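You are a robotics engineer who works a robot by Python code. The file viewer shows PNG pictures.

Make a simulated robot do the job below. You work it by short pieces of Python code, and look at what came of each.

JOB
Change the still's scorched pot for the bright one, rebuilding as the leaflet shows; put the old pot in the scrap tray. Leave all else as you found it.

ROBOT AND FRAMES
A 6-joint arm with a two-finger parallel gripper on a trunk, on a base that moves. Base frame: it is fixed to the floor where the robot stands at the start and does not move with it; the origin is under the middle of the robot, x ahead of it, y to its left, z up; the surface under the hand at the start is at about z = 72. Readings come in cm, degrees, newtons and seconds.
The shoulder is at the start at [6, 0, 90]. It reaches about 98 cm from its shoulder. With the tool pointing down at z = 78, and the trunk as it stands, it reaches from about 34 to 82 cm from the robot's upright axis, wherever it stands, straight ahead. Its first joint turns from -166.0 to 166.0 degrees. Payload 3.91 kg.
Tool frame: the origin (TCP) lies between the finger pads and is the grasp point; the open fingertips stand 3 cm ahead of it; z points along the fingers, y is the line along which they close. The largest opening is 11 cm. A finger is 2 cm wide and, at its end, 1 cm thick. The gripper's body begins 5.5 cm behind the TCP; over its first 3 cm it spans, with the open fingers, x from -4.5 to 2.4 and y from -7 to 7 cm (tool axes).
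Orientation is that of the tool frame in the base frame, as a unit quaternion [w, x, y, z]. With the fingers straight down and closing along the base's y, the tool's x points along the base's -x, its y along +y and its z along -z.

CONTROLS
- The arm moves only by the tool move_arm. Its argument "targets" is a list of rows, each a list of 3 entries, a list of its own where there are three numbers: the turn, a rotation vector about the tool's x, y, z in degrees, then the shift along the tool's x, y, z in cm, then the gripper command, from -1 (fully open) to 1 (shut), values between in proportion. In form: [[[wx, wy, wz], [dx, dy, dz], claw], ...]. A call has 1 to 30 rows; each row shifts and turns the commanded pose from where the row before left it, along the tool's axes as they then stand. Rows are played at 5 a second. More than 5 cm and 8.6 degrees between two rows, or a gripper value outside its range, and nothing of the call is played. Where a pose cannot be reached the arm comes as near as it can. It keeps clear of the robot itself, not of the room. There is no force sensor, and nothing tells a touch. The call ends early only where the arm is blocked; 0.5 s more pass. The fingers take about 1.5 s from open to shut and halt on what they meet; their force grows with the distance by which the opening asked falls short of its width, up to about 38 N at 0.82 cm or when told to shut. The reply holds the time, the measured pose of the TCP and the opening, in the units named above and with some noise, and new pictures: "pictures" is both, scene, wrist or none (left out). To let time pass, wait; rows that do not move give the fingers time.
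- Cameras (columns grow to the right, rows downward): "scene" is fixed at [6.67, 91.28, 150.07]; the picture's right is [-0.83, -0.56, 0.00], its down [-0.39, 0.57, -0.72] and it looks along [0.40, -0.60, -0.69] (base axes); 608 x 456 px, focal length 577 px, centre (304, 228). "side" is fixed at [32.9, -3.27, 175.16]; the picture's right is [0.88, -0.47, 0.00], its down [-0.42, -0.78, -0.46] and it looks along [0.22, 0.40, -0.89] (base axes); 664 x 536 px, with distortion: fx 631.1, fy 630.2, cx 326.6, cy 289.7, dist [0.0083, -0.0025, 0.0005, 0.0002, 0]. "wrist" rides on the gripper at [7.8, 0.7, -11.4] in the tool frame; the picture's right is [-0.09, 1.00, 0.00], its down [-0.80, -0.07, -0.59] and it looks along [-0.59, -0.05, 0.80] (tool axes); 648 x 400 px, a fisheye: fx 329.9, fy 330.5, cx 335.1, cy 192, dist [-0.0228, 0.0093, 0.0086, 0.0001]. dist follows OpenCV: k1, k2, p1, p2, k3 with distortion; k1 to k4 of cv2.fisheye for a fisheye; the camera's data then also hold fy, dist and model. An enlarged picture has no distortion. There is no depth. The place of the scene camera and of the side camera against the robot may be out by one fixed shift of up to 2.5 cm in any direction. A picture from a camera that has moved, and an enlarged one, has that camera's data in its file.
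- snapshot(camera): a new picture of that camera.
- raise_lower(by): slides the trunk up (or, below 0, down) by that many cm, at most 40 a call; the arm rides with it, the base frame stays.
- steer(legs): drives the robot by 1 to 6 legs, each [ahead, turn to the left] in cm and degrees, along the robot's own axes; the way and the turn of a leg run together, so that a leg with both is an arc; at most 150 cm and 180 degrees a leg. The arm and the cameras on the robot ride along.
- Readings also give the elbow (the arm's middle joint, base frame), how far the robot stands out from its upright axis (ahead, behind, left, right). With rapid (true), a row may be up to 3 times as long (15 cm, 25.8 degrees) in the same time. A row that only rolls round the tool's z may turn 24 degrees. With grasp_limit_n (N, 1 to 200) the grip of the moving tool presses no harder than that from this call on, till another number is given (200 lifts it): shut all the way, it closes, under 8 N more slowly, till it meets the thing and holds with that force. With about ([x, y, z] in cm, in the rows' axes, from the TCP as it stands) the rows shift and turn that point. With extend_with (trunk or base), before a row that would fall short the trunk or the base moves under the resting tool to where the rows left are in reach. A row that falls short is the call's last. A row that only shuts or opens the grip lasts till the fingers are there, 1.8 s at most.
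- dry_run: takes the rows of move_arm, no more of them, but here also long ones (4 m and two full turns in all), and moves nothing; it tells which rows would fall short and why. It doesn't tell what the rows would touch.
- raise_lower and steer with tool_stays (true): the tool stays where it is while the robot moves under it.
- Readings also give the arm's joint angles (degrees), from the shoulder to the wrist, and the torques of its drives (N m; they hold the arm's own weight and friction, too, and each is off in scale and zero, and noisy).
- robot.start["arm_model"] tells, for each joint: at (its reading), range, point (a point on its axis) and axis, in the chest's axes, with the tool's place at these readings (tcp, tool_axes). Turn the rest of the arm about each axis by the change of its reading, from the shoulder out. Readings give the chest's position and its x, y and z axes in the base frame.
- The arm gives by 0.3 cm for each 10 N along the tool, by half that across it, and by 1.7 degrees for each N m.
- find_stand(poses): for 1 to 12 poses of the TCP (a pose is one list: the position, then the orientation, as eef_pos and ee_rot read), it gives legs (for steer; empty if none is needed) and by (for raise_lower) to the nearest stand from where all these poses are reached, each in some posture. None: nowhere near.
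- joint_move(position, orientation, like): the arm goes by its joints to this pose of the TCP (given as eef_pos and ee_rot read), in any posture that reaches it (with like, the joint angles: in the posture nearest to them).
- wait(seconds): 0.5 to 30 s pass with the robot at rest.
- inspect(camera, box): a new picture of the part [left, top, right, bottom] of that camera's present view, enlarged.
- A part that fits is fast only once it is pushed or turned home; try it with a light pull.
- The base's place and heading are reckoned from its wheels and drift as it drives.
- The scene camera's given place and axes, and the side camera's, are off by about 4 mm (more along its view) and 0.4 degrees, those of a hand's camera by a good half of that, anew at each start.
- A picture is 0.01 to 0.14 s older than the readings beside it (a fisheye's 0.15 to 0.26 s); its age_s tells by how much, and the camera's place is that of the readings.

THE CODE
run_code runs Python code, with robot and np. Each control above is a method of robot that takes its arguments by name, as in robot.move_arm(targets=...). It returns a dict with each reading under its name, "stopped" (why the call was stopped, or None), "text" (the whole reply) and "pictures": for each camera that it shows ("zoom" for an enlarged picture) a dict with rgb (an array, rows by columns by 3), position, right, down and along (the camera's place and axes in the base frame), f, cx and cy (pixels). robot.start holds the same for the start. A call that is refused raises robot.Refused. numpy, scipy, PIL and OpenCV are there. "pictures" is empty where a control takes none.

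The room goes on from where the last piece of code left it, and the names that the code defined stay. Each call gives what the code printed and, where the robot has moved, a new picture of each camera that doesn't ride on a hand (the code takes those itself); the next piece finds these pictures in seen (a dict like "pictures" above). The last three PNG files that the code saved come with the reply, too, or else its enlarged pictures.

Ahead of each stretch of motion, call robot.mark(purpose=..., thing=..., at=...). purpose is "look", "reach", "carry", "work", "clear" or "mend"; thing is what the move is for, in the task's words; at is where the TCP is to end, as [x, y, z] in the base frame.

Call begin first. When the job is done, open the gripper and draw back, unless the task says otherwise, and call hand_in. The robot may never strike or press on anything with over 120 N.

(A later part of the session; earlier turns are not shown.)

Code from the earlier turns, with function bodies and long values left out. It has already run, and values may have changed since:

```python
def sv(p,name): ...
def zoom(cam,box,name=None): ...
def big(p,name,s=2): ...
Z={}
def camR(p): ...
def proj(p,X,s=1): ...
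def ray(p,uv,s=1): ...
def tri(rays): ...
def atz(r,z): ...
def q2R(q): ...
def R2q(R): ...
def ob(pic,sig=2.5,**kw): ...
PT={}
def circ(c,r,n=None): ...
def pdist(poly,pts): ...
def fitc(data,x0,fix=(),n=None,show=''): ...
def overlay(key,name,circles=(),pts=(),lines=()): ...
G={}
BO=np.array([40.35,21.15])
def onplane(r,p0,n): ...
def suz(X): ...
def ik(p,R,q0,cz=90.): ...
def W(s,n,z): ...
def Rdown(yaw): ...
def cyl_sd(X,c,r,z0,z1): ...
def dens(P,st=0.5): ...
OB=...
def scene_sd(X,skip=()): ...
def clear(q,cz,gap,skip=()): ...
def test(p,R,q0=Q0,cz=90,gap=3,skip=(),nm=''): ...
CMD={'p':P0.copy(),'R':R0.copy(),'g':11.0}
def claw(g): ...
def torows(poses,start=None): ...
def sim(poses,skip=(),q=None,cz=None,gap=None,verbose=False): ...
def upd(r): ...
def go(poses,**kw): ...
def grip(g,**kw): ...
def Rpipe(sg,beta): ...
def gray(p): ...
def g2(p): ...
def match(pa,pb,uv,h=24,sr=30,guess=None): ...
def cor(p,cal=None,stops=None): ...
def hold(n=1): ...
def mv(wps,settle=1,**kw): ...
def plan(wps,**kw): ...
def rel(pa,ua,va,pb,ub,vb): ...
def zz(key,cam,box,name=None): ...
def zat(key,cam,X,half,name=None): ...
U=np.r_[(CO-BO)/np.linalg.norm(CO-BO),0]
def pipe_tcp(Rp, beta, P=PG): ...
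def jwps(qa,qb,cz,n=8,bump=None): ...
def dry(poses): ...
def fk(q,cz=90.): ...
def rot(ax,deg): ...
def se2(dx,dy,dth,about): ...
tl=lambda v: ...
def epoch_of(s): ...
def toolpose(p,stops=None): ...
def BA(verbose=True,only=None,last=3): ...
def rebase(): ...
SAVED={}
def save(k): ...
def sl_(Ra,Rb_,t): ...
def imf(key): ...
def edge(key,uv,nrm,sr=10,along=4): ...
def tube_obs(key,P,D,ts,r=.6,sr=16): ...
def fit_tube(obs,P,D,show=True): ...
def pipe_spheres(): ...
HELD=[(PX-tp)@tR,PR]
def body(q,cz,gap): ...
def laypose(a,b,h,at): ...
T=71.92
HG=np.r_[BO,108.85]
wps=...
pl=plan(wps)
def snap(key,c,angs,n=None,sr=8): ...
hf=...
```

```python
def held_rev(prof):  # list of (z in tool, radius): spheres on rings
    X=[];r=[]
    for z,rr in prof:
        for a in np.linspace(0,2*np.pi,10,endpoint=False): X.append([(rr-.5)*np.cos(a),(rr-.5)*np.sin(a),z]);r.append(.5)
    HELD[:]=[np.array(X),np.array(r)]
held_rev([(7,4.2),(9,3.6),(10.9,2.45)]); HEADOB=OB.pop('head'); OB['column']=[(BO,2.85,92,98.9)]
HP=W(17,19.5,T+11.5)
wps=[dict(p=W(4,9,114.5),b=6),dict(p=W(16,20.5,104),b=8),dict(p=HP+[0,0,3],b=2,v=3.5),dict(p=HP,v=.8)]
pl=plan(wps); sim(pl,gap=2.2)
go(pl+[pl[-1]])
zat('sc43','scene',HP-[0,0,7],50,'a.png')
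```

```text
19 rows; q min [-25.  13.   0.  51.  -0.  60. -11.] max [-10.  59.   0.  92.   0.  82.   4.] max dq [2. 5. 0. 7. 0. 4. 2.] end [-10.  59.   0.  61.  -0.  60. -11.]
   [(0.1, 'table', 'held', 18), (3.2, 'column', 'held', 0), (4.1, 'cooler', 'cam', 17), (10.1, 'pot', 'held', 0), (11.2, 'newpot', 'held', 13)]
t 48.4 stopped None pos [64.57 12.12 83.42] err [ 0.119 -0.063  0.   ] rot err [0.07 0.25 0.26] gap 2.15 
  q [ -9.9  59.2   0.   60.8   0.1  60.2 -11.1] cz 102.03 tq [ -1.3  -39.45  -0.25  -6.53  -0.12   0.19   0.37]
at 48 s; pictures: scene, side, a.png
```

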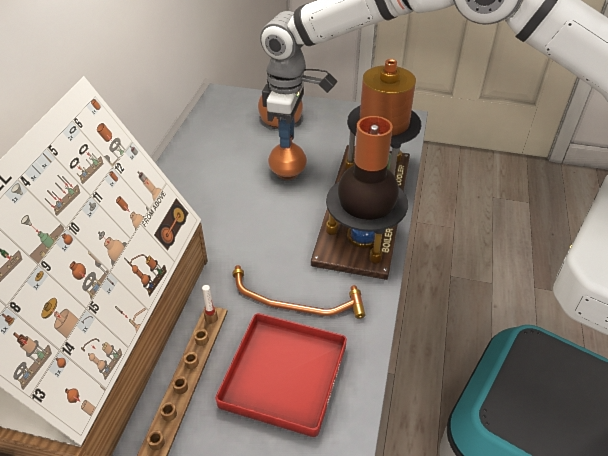

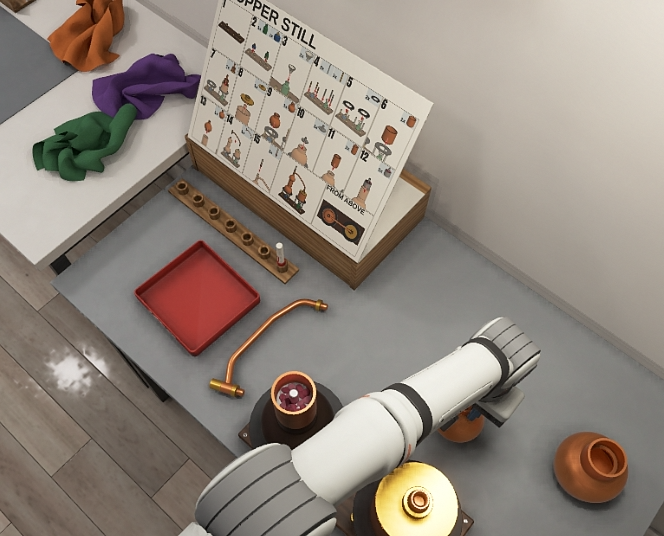

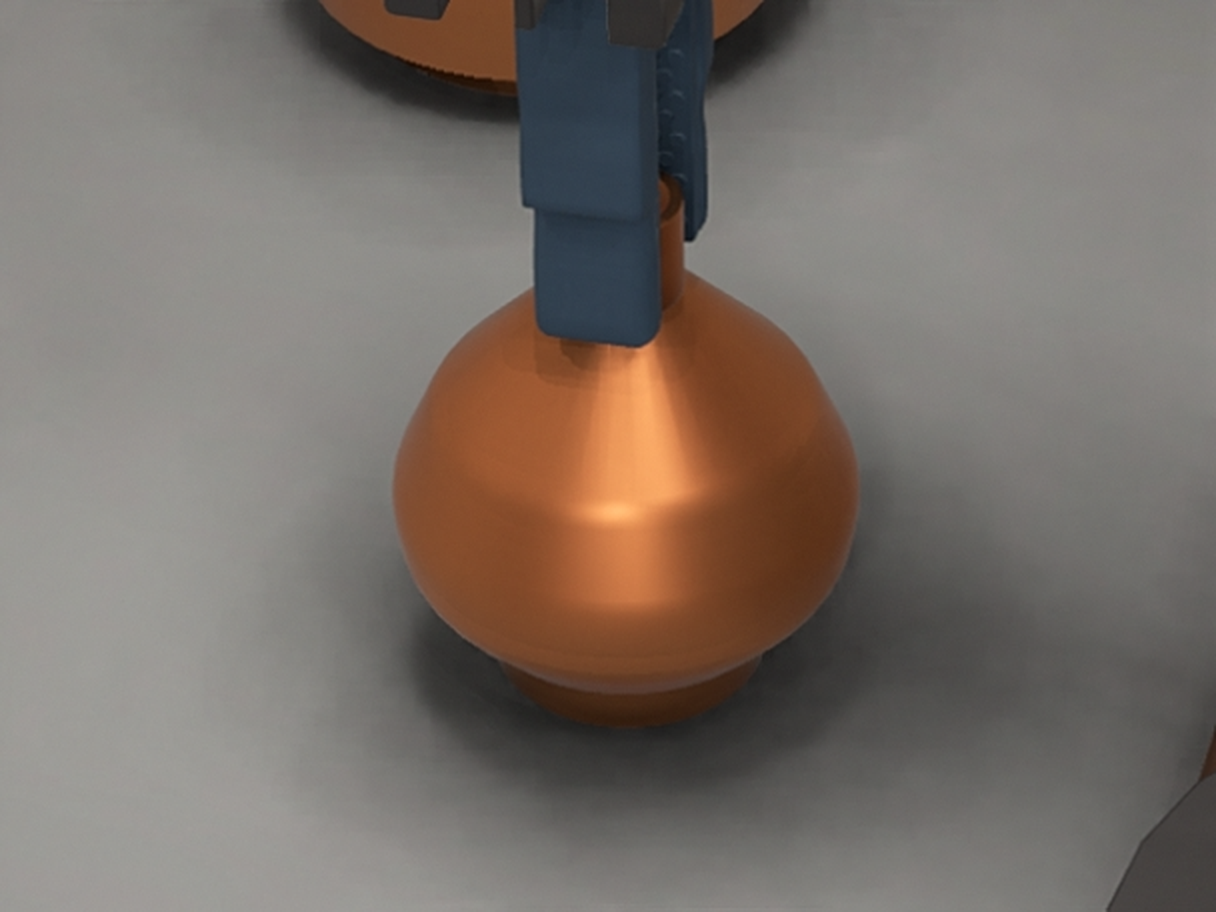

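```python
zat('si43','side',np.r_[BO,98],40,'b.png')
go([(CMD['p']+[0,0,-.15],CMD['R'],0)])
zat('sc44','scene',HP-[0,0,7],50)
print(match(Z['sc43'],Z['sc44'],(625,700),h=60),match(Z['sc43'],Z['sc44'],(600,335),h=60))
```

```text
t 49.0 stopped None pos [64.64 12.19 83.32] err [0.189 0.007 0.05 ] rot err [0.07 0.25 0.26] gap 2.15 
  q [ -9.9  59.3   0.   60.7   0.1  60.2 -11.1] cz 102.03 tq [ -1.04 -40.76  -0.31  -6.32  -0.14   0.22   0.34]
(array([623, 704]), 0.9852911829948425) (array([598, 341]), 0.9980087280273438)
at 49 s; pictures: scene, side, b.png
```

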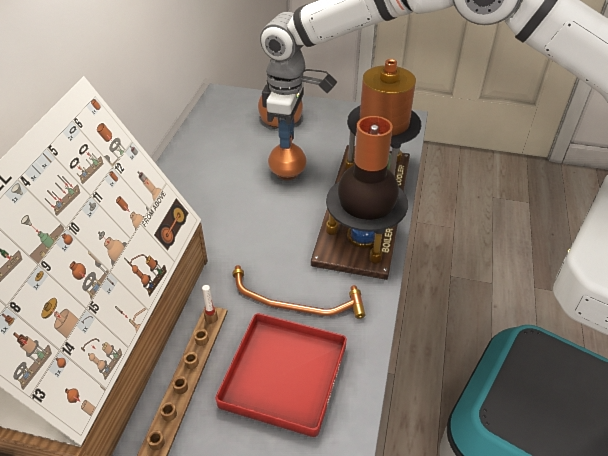

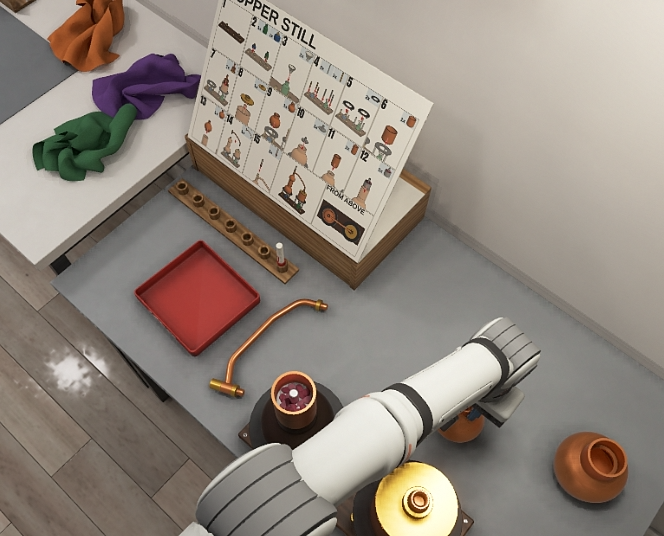

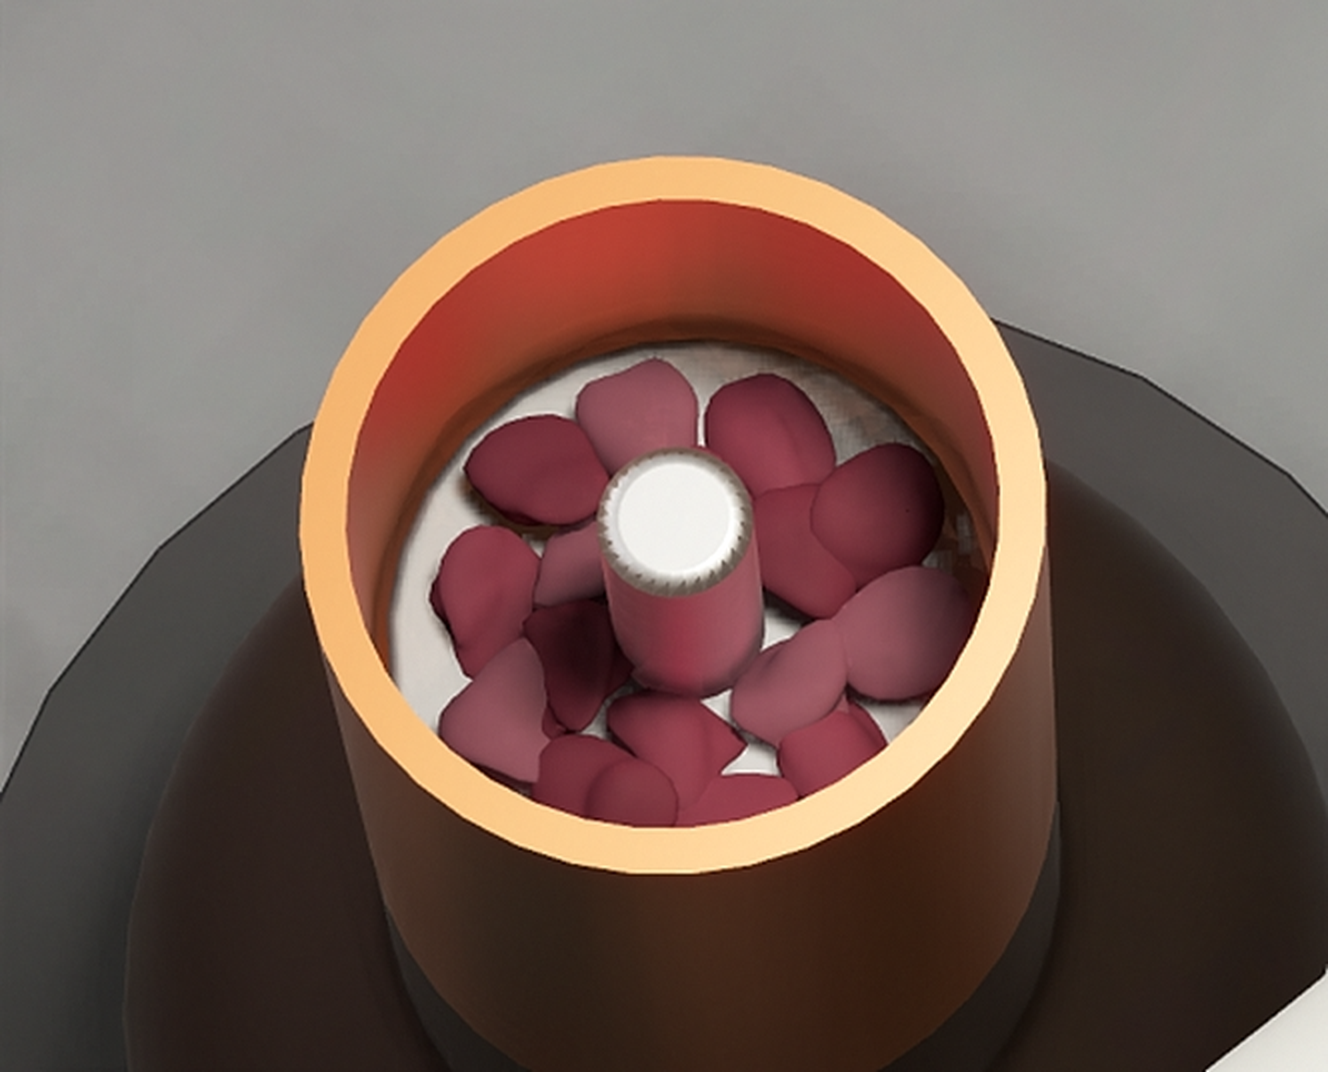

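```python
go([(CMD['p']+[0,0,-.2],CMD['R'],0)])
zat('sc45','scene',HP-[0,0,7],50)
print(match(Z['sc44'],Z['sc45'],(625,700),h=60),match(Z['sc44'],Z['sc45'],(600,335),h=60))
G['knob']=fitc({'sc42b':[(546,612),(565,587),(603,578),(645,590),(660,615),(640,643),(600,650),(560,638)],'si43':[(598,520),(620,468),(678,445),(735,470),(754,520),(730,574),(675,597),(620,573)]},[40.17,21.11,98.5,.6],show='knob')
G['col_top']=fitc({'sc42b':[(337,577),(370,510),(460,460),(780,482),(850,540),(877,610),(840,685),(750,733),(650,746),(500,728),(380,660)],'si43':[(300,520),(380,290),(560,172),(700,156),(880,210),(1020,380),(1047,520),(980,715),(830,840),(680,874),(480,820),(340,680)]},[40.2,21.1,98.9,2.85],show='col top')
G['col_in']=fitc({'si43':[(346,520),(410,325),(570,215),(690,198),(850,245),(975,390),(999,515),(945,685),(810,797),(670,827),(505,785),(380,655)]},np.r_[G['col_top'][:3],2.5],fix='z',show='col in')
print(fitc({'si43':[(392,640),(420,510),(500,410),(600,355),(700,340),(800,360),(900,425)]},np.r_[G['col_top'][:2],96,2.4],fix='xy',show='basket top'))
```

```text
t 49.6 stopped None pos [64.65 12.24 83.15] err [0.199 0.057 0.08 ] rot err [0.16 0.38 0.26] gap 2.15 
  q [-10.   59.4   0.   60.7   0.1  60.2 -11.1] cz 102.04 tq [ -0.93 -36.83  -0.32  -5.48  -0.07   0.12   0.31]
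(array([629, 705]), 0.9956232309341431) (array([603, 341]), 0.9978816509246826)
knob [40.184 21.102 98.604  0.607] rms px 2.5
col top [40.173 21.104 98.915  2.85 ] rms px 3.0
col in [40.184 21.11  98.915  2.495] rms px 1.6
basket top [40.173 21.104 96.006  2.327] rms px 0.5
[40.173 21.104 96.006  2.327]
at 50 s; pictures: scene, side, 153_zoom.png
```

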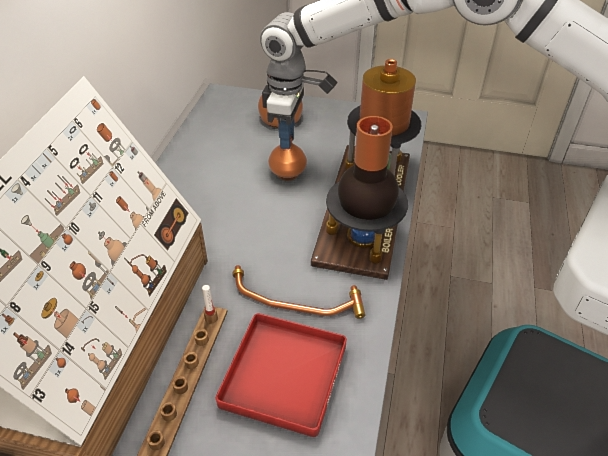

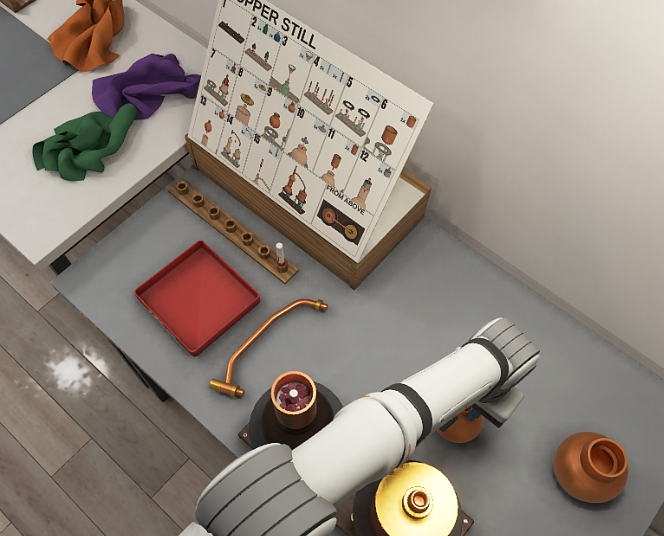

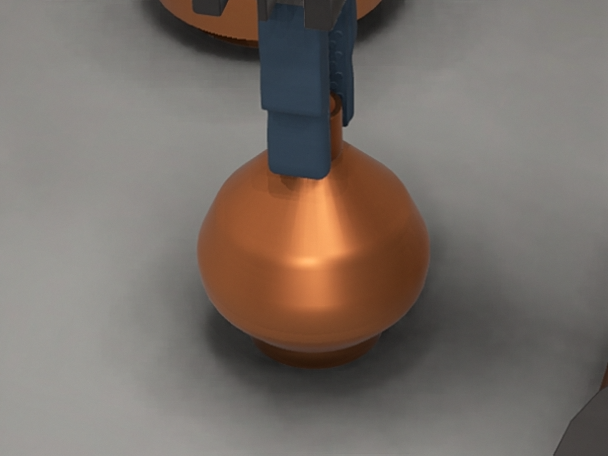

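```python
save('head_down'); SAVED['head_down']['p']=SAVED['head_down']['p']+[0,0,.08]
robot.mark(purpose='clear',thing='head',at=[float(a) for a in CMD['p']+[0,0,8]])
go([(CMD['p']+[0,0,.05],CMD['R'],3.8)]*2); HELD.clear()
zz('w45','wrist',[255,40,425,210],'a.png')
OB['head_down']=[(HP[:2],4.2,72,79),(HP[:2],1.1,72,81.8)]
KG=np.r_[G['knob'][:2],99.8]
robot.mark(purpose='reach',thing='basket',at=[float(a) for a in KG])
wps=[dict(p=CMD['p']+[0,0,4],b=1.5,v=2.5),dict(p=W(15,19,103),b=8),dict(p=W(3,6,109),g=1.9,b=5),dict(p=KG+[0,0,7],b=3),dict(p=KG+[0,0,3.2],v=2)]
pl=plan(wps); sim(pl); go(pl+[pl[-1]]*2)
zz('w46','wrist',[255,20,425,190]); overlay('w46','b.png',circles=[G['knob'],G['col_in']])
zat('sc46','scene',KG,45,'c.png')
```

```text
t 50.5 stopped None pos [64.66 12.28 83.11] err [ 0.209  0.097 -0.01 ] rot err [-0.36  0.05  0.15] gap 3.86 
  q [-10.1  59.3   0.   61.   -0.4  59.8 -10.7] cz 102.03 tq [ -0.97 -39.69  -0.39  -5.69  -0.19   0.19   0.35]
17 rows; q min [-25.  16.   0.  57.  -0.  59. -11.] max [-10.  59.   0. 103.   0.  76.   4.] max dq [2. 5. 0. 7. 0. 4. 2.] end [-25.  18.   0. 103.   0.  59.   4.]
   [(0.9, 'head_down', 'finger', 0), (1.1, 'column', 'finger', 16), (4.1, 'cooler', 'cam', 0), (8.0, 'pot', 'finger', 16), (9.0, 'table', 'finger', 0)]
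t 54.4 stopped None pos [ 40.2   21.16 103.15] err [0.016 0.058 0.15 ] rot err [-0.11 -0.02  0.15] gap 1.93 
  q [-25.3  17.4   0.  102.6  -0.1  60.    4.4] cz 102.03 tq [ -1.07 -20.94  -0.41  -5.76  -0.15   0.19   0.35]
at 54 s; pictures: scene, side, a.png, b.png, c.png
```

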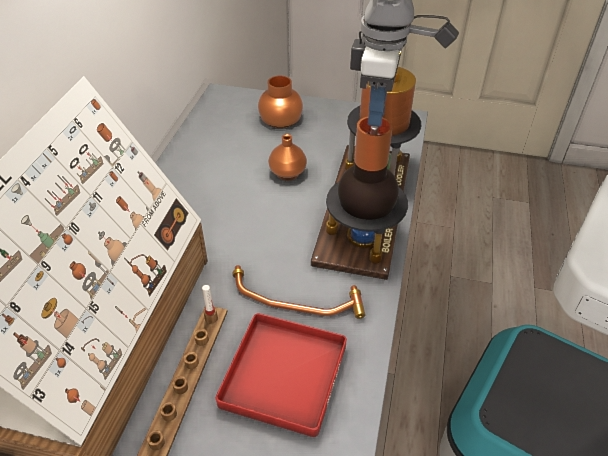

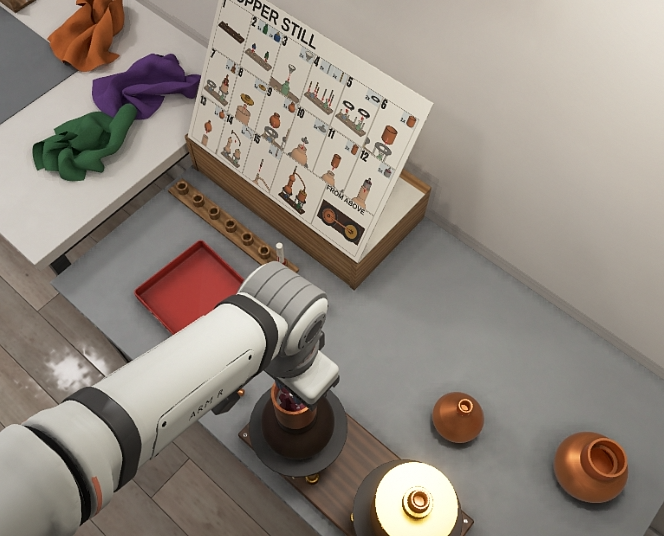

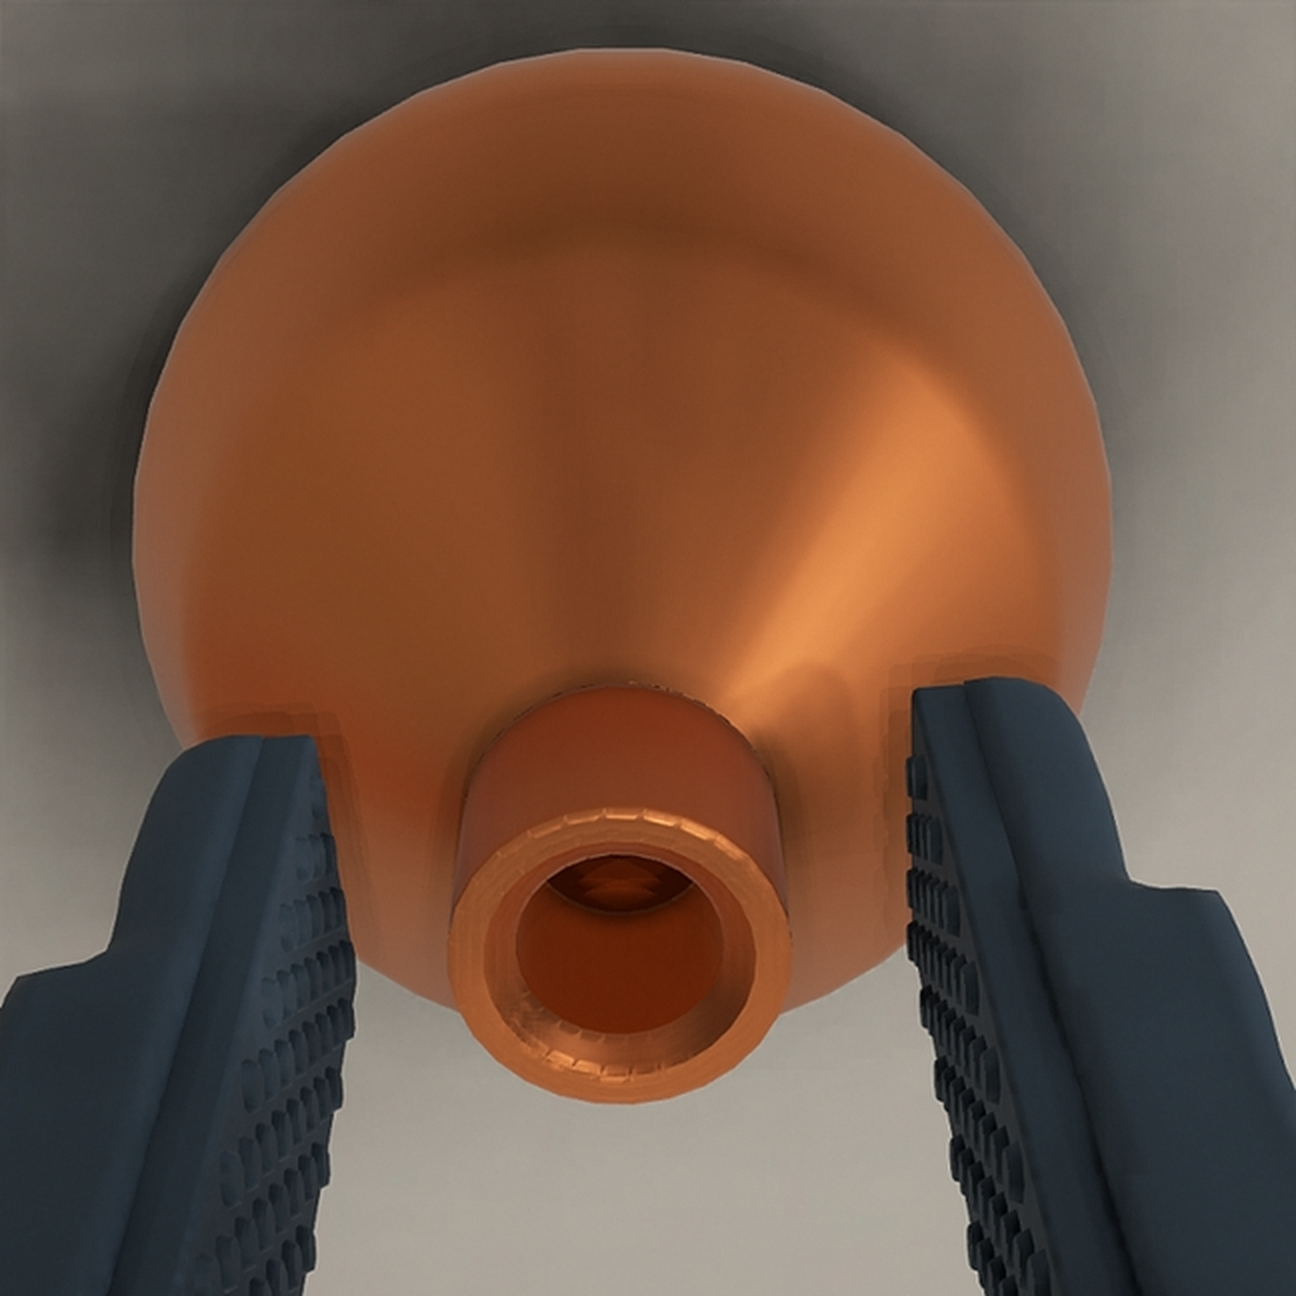

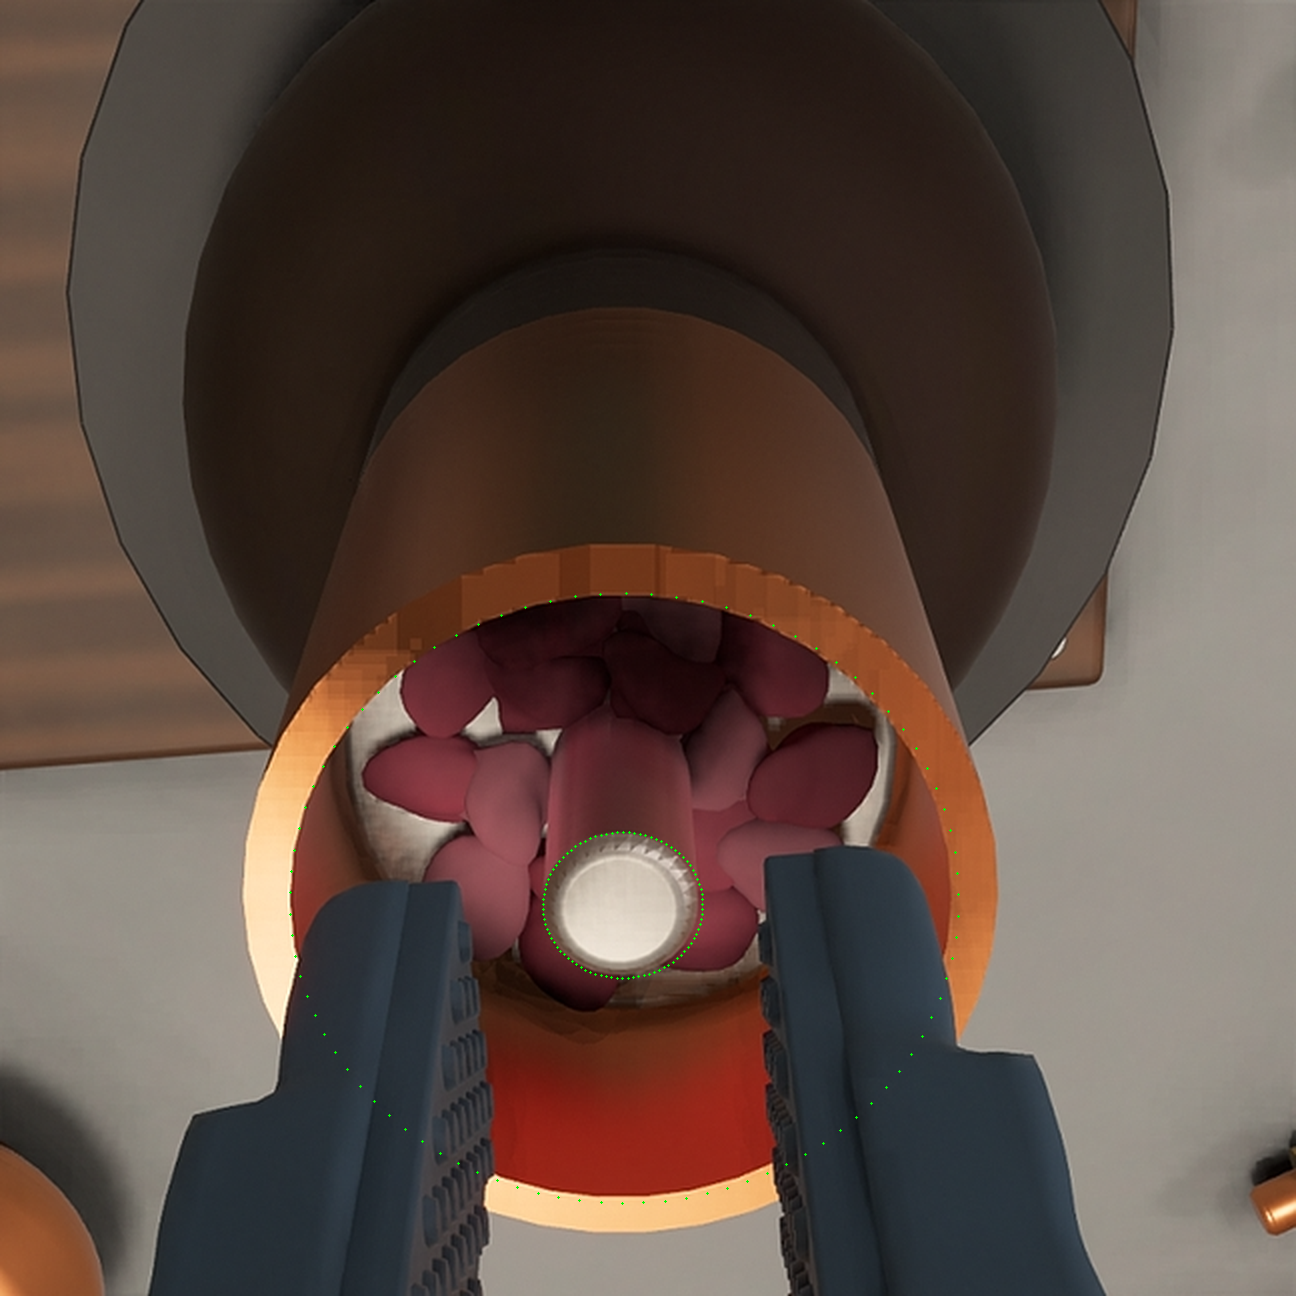

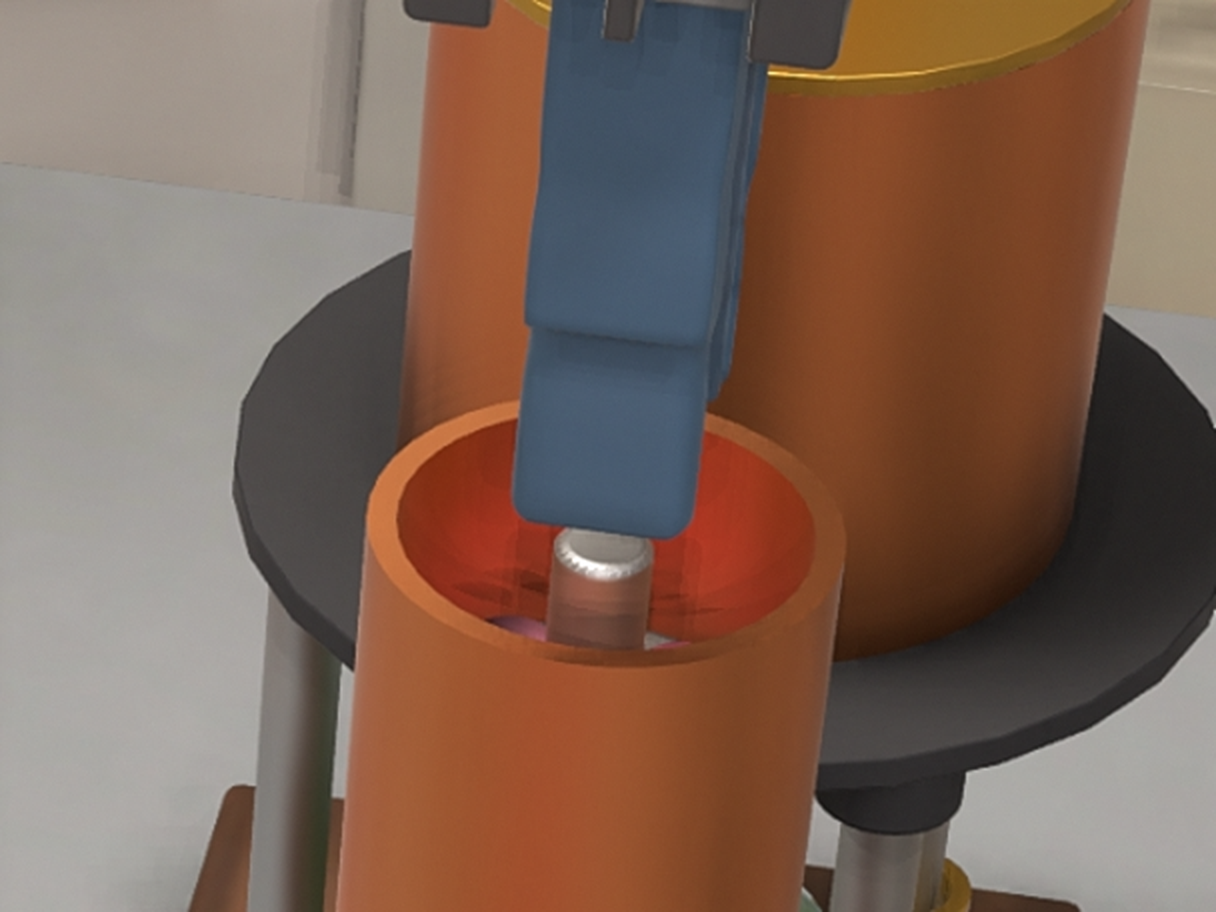

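```python
KG=KG+0.02*U+[0,0,.1]
mv([dict(p=KG,v=1.0)],settle=0)
go([(CMD['p'],CMD['R'],0)]*2,grasp_limit_n=18); save('basket_on')
zz('w47','wrist',[255,20,425,190],'a.png')
robot.mark(purpose='carry',thing='basket',at=[float(a) for a in W(6,18,78.5)])
mv([dict(p=CMD['p']+[0,0,8.0],v=1.2)],settle=2); save('basket_up')
zz('w48','wrist',[255,20,425,190],'b.png'); zat('sc48','scene',np.r_[BO,101.5],45,'c.png')
```

```text
t 55.6 stopped None pos [ 40.41  21.2  100.07] err [0.219 0.117 0.17 ] rot err [-0.13  0.09  0.15] gap 1.93 
  q [-25.2  19.5   0.  104.9  -0.1  55.6   4.3] cz 102.03 tq [ -0.86 -23.74  -0.26  -5.8   -0.07   0.3    0.34]
t 56.7 stopped None pos [ 40.4   21.18 100.06] err [0.209 0.097 0.16 ] rot err [-0.13  0.09  0.15] gap 1.05 
  q [-25.2  19.5   0.  104.9  -0.1  55.6   4.2] cz 102.03 tq [ -1.13 -22.56  -0.12  -6.23  -0.15   0.19   0.35]
t 58.8 stopped None pos [ 40.32  21.22 108.03] err [0.129 0.137 0.13 ] rot err [-0.13  0.09  0.15] gap 1.05 
  q [-25.3  15.    0.   98.   -0.1  66.9   4.3] cz 102.03 tq [ -0.87 -20.9   -0.2   -6.03  -0.1    0.14   0.37]
at 59 s; pictures: scene, side, a.png, b.png, c.png
```

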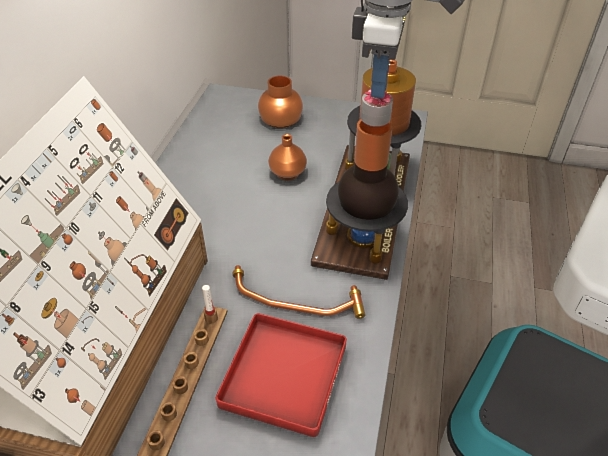

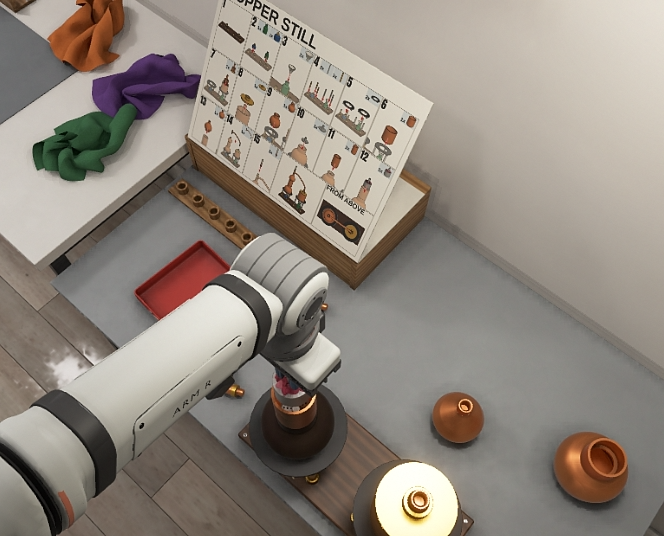

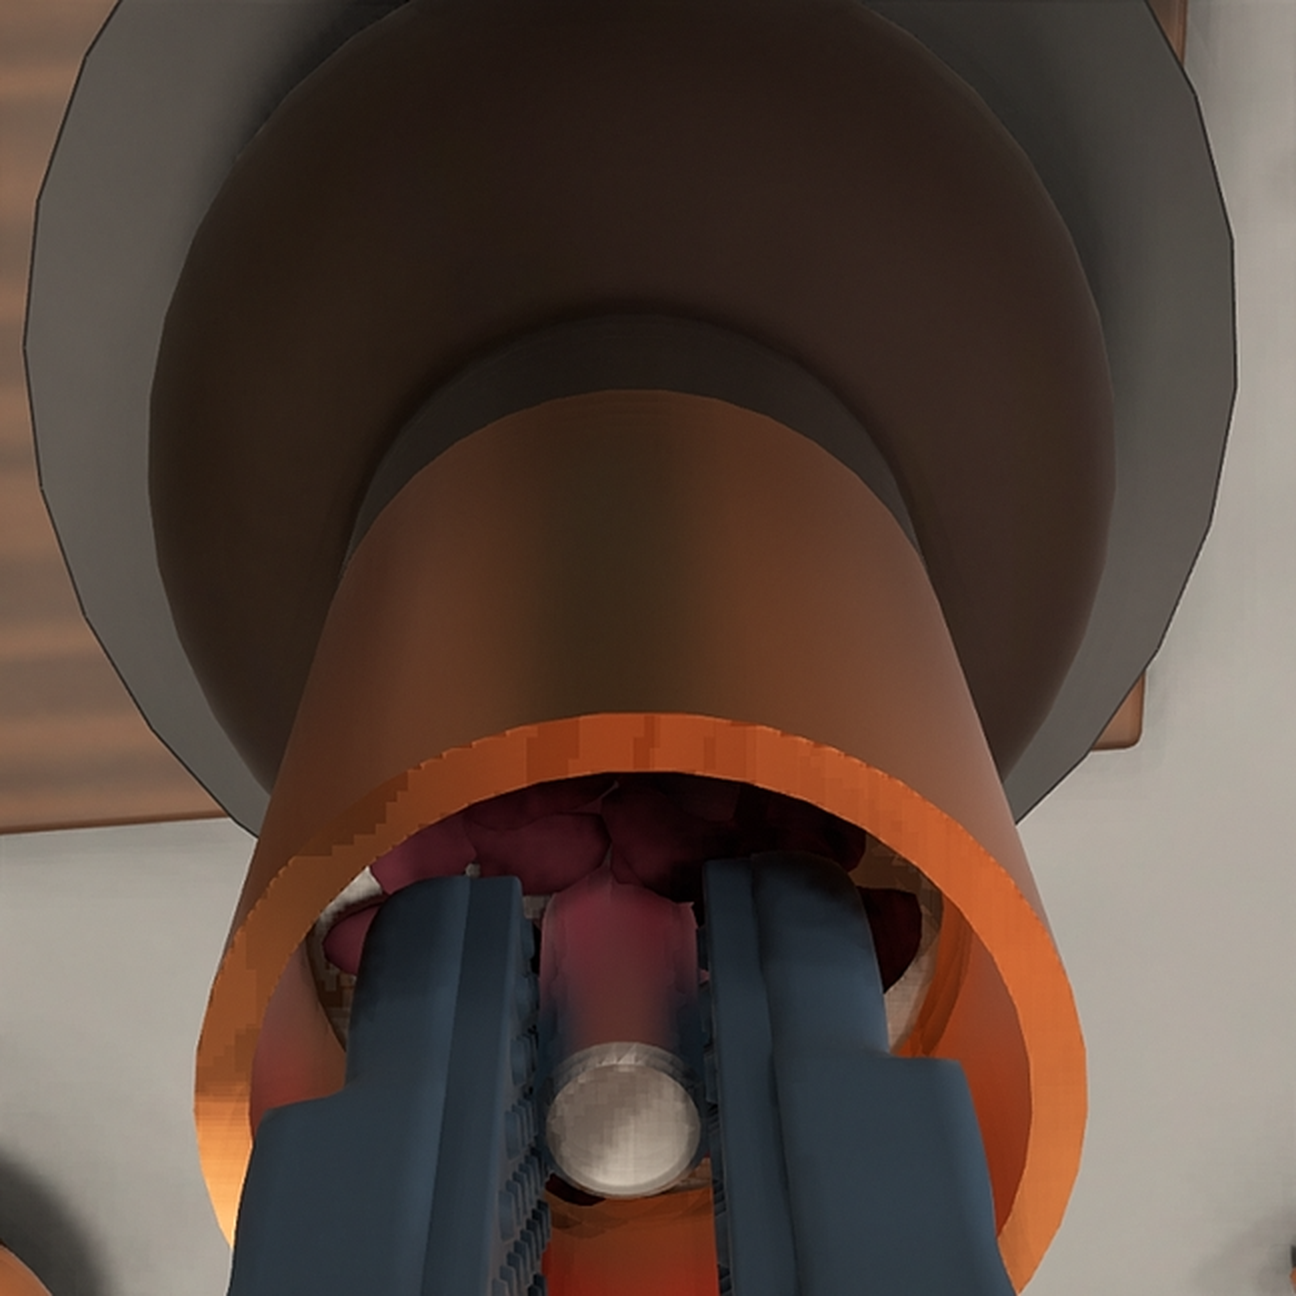

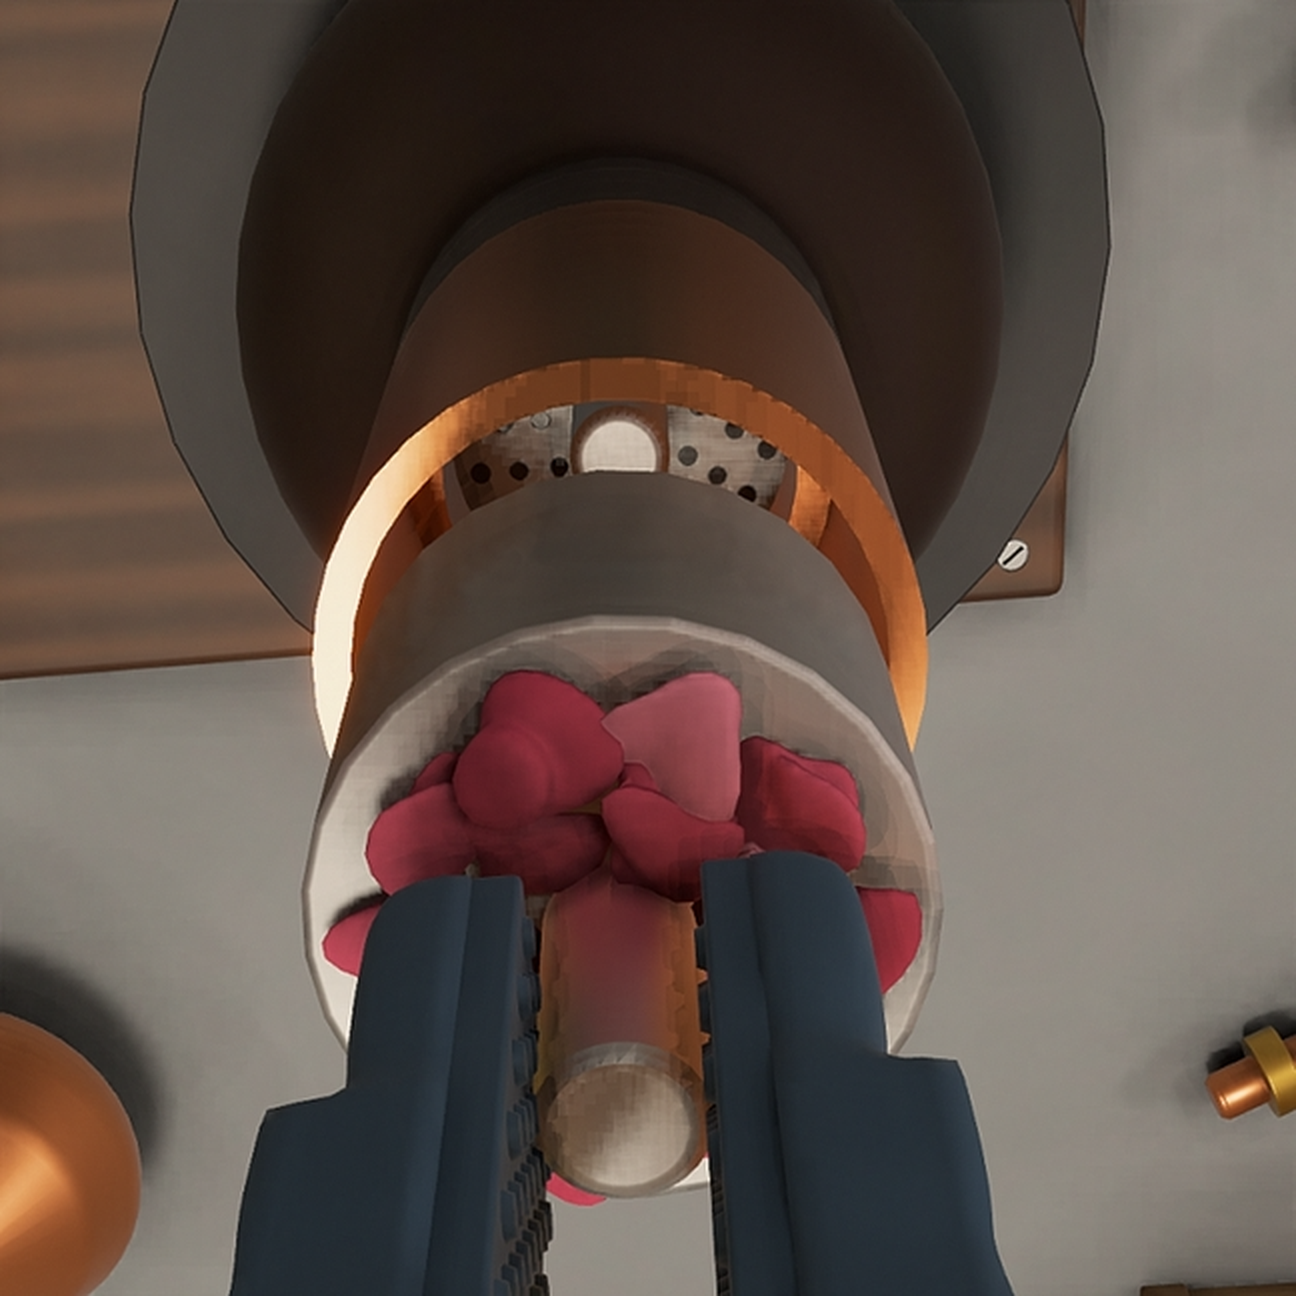

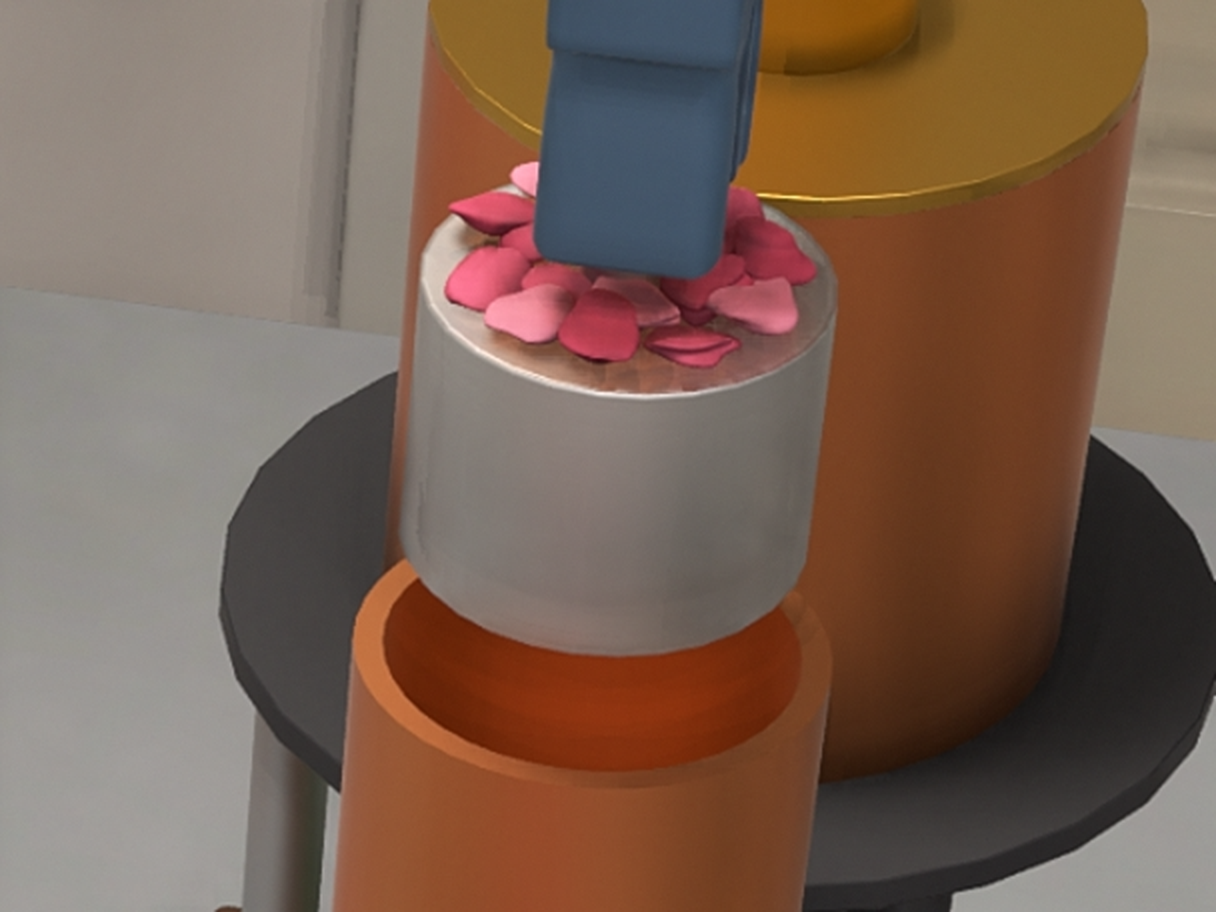

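```python
bb=fitc({'sc48':[(401,535),(415,575),(470,620),(540,647),(610,657),(690,647),(760,618),(800,575)],'w48':[(420,555),(490,500),(575,471),(660,471),(740,495),(810,545)]},[40.17,21.11,100.5,2.35],show='basket bottom')
BFOOT=CMD['p'][2]-bb[2]; print('foot below TCP',BFOOT)
held_rev([(4.3,2.4),(BFOOT-.5,2.4)])
BP=W(6,18.5,T+BFOOT)
wps=[dict(p=W(1.5,8,109),b=5),dict(p=W(6,19.5,99),b=8),dict(p=BP+[0,0,3],b=2,v=3.5),dict(p=BP-[0,0,.03],v=.8)]
pl=plan(wps); sim(pl,gap=1.1)
```

```text
basket bottom [ 40.2    21.055 100.391   2.366] rms px 1.1
foot below TCP 7.509483433433942
18 rows; q min [-25.  15.   0.  63.  -0.  53.  -2.] max [-19.  59.   0.  98.   0.  73.   4.] max dq [1. 5. 0. 7. 0. 4. 1.] end [-19.  59.   0.  68.   0.  53.  -2.]
   [(-0.0, 'table', 'held', 17), (1.6, 'column', 'held', 0), (4.2, 'pot', 'cam', 17), (4.5, 'head_down', 'held', 11), (6.8, 'ring', 'cam', 17)]
at 59 s; pictures: none, as the robot has not moved
```

```python
go(pl+[pl[-1]])
zat('sc49','scene',BP-[0,0,5],45,'a.png')
```

```text
t 62.7 stopped None pos [59.58 22.15 79.6 ] err [-0.013  0.047  0.201] rot err [-0.13  0.09  0.15] gap 1.05 
  q [-19.   58.6   0.   68.8  -0.1  52.6  -1.9] cz 102.04 tq [ -1.02 -35.94  -0.15  -5.24  -0.07   0.08   0.33]
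at 63 s; pictures: scene, side, a.png
```

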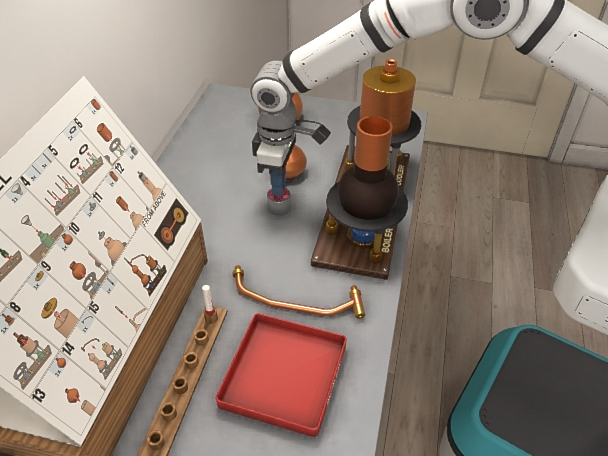

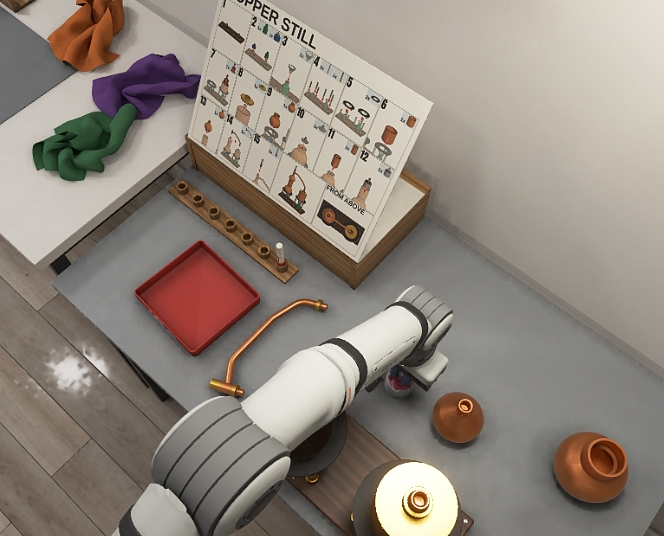

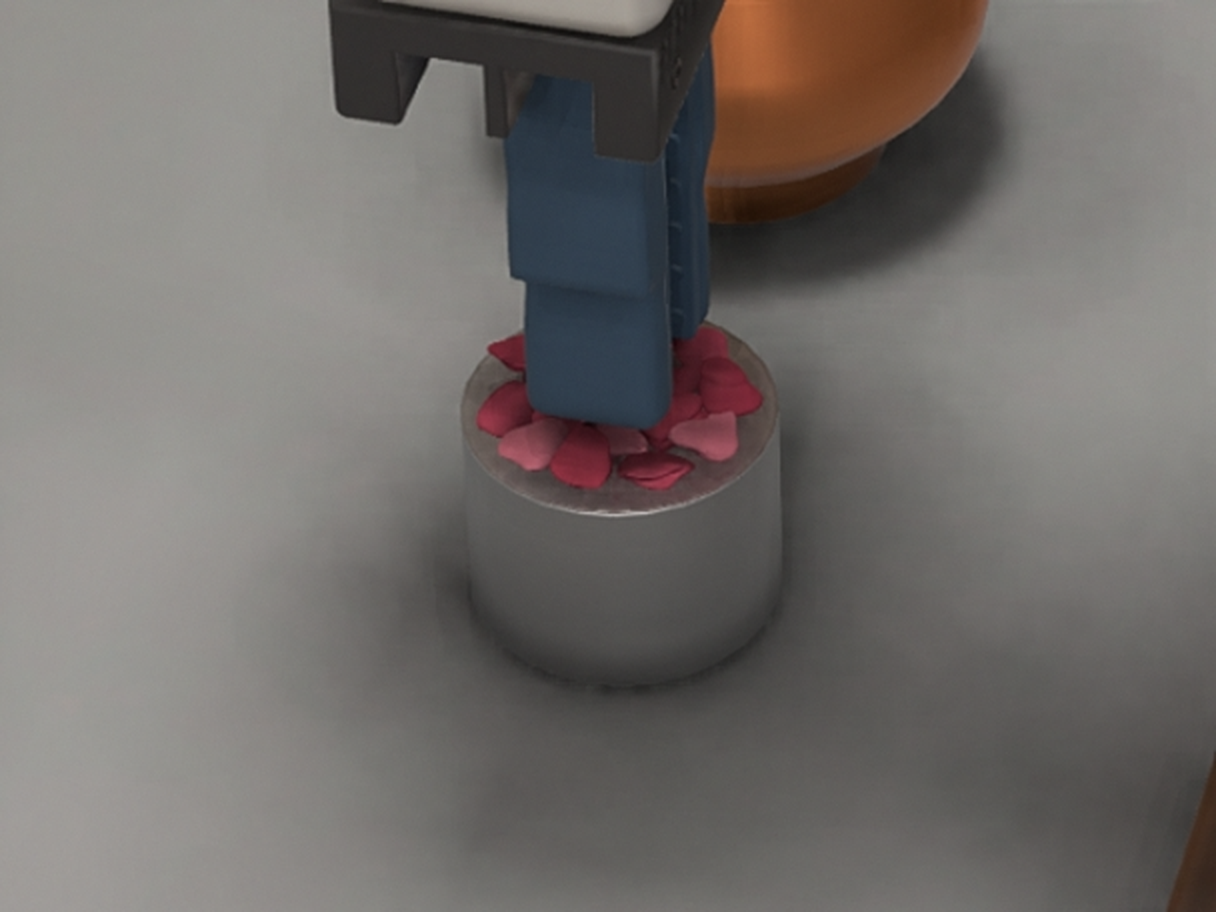

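```python
save('basket_down'); SAVED['basket_down']['p']=SAVED['basket_down']['p']+[0,0,.08]
robot.mark(purpose='clear',thing='basket',at=[float(a) for a in CMD['p']+[0,0,8]])
go([(CMD['p']+[0,0,.05],CMD['R'],2.8)]*2); HELD.clear()
zz('w49','wrist',[255,20,425,190])
OB['basket_down']=[(BP[:2],2.4,72,76),(BP[:2],.6,72,78.2)]
CG=np.r_[G['col_top'][:2],98.9]
robot.mark(purpose='reach',thing='column',at=[float(a) for a in CG])
wps=[dict(p=CMD['p']+[0,0,4],b=1.5,v=2.5),dict(p=W(6,18,101),g=6,b=8),dict(p=W(1.5,5,108),g=8,b=5),dict(p=CG+[0,0,6],b=3),dict(p=CG,v=2,g=7.4)]
pl=plan(wps); sim(pl); go(pl+[pl[-1]]*2)
zz('w50','wrist',[235,20,445,230]); overlay('w50','a.png',circles=[G['col_top'],G['col_in']])
```

```text
t 63.7 stopped None pos [59.69 22.27 79.45] err [0.097 0.167 0.001] rot err [-0.13  0.09  0.15] gap 2.77 
  q [-19.   58.7   0.   68.8  -0.1  52.5  -1.9] cz 102.03 tq [ -1.13 -38.91  -0.46  -5.55  -0.13   0.23   0.4 ]
17 rows; q min [-25.  18.   0.  66.  -0.  52.  -2.] max [-19.  59.   0. 106.   0.  71.   4.] max dq [1. 6. 0. 7. 0. 4. 1.] end [-25.  20.   0. 106.   0.  54.   4.]
   [(0.9, 'basket_down', 'finger', 0), (0.9, 'column', 'finger', 15), (4.1, 'pot', 'finger', 16), (4.4, 'head_down', 'finger', 0), (5.4, 'table', 'finger', 0)]
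t 68.0 stopped None pos [40.23 21.22 98.72] err [ 0.057  0.116 -0.18 ] rot err [-0.11 -0.02  0.15] gap 7.41 
  q [-25.3  20.2   0.  106.1  -0.1  53.6   4.4] cz 102.03 tq [ -1.04 -22.47  -0.29  -5.3   -0.16   0.24   0.34]
at 68 s; pictures: scene, side, a.png
```

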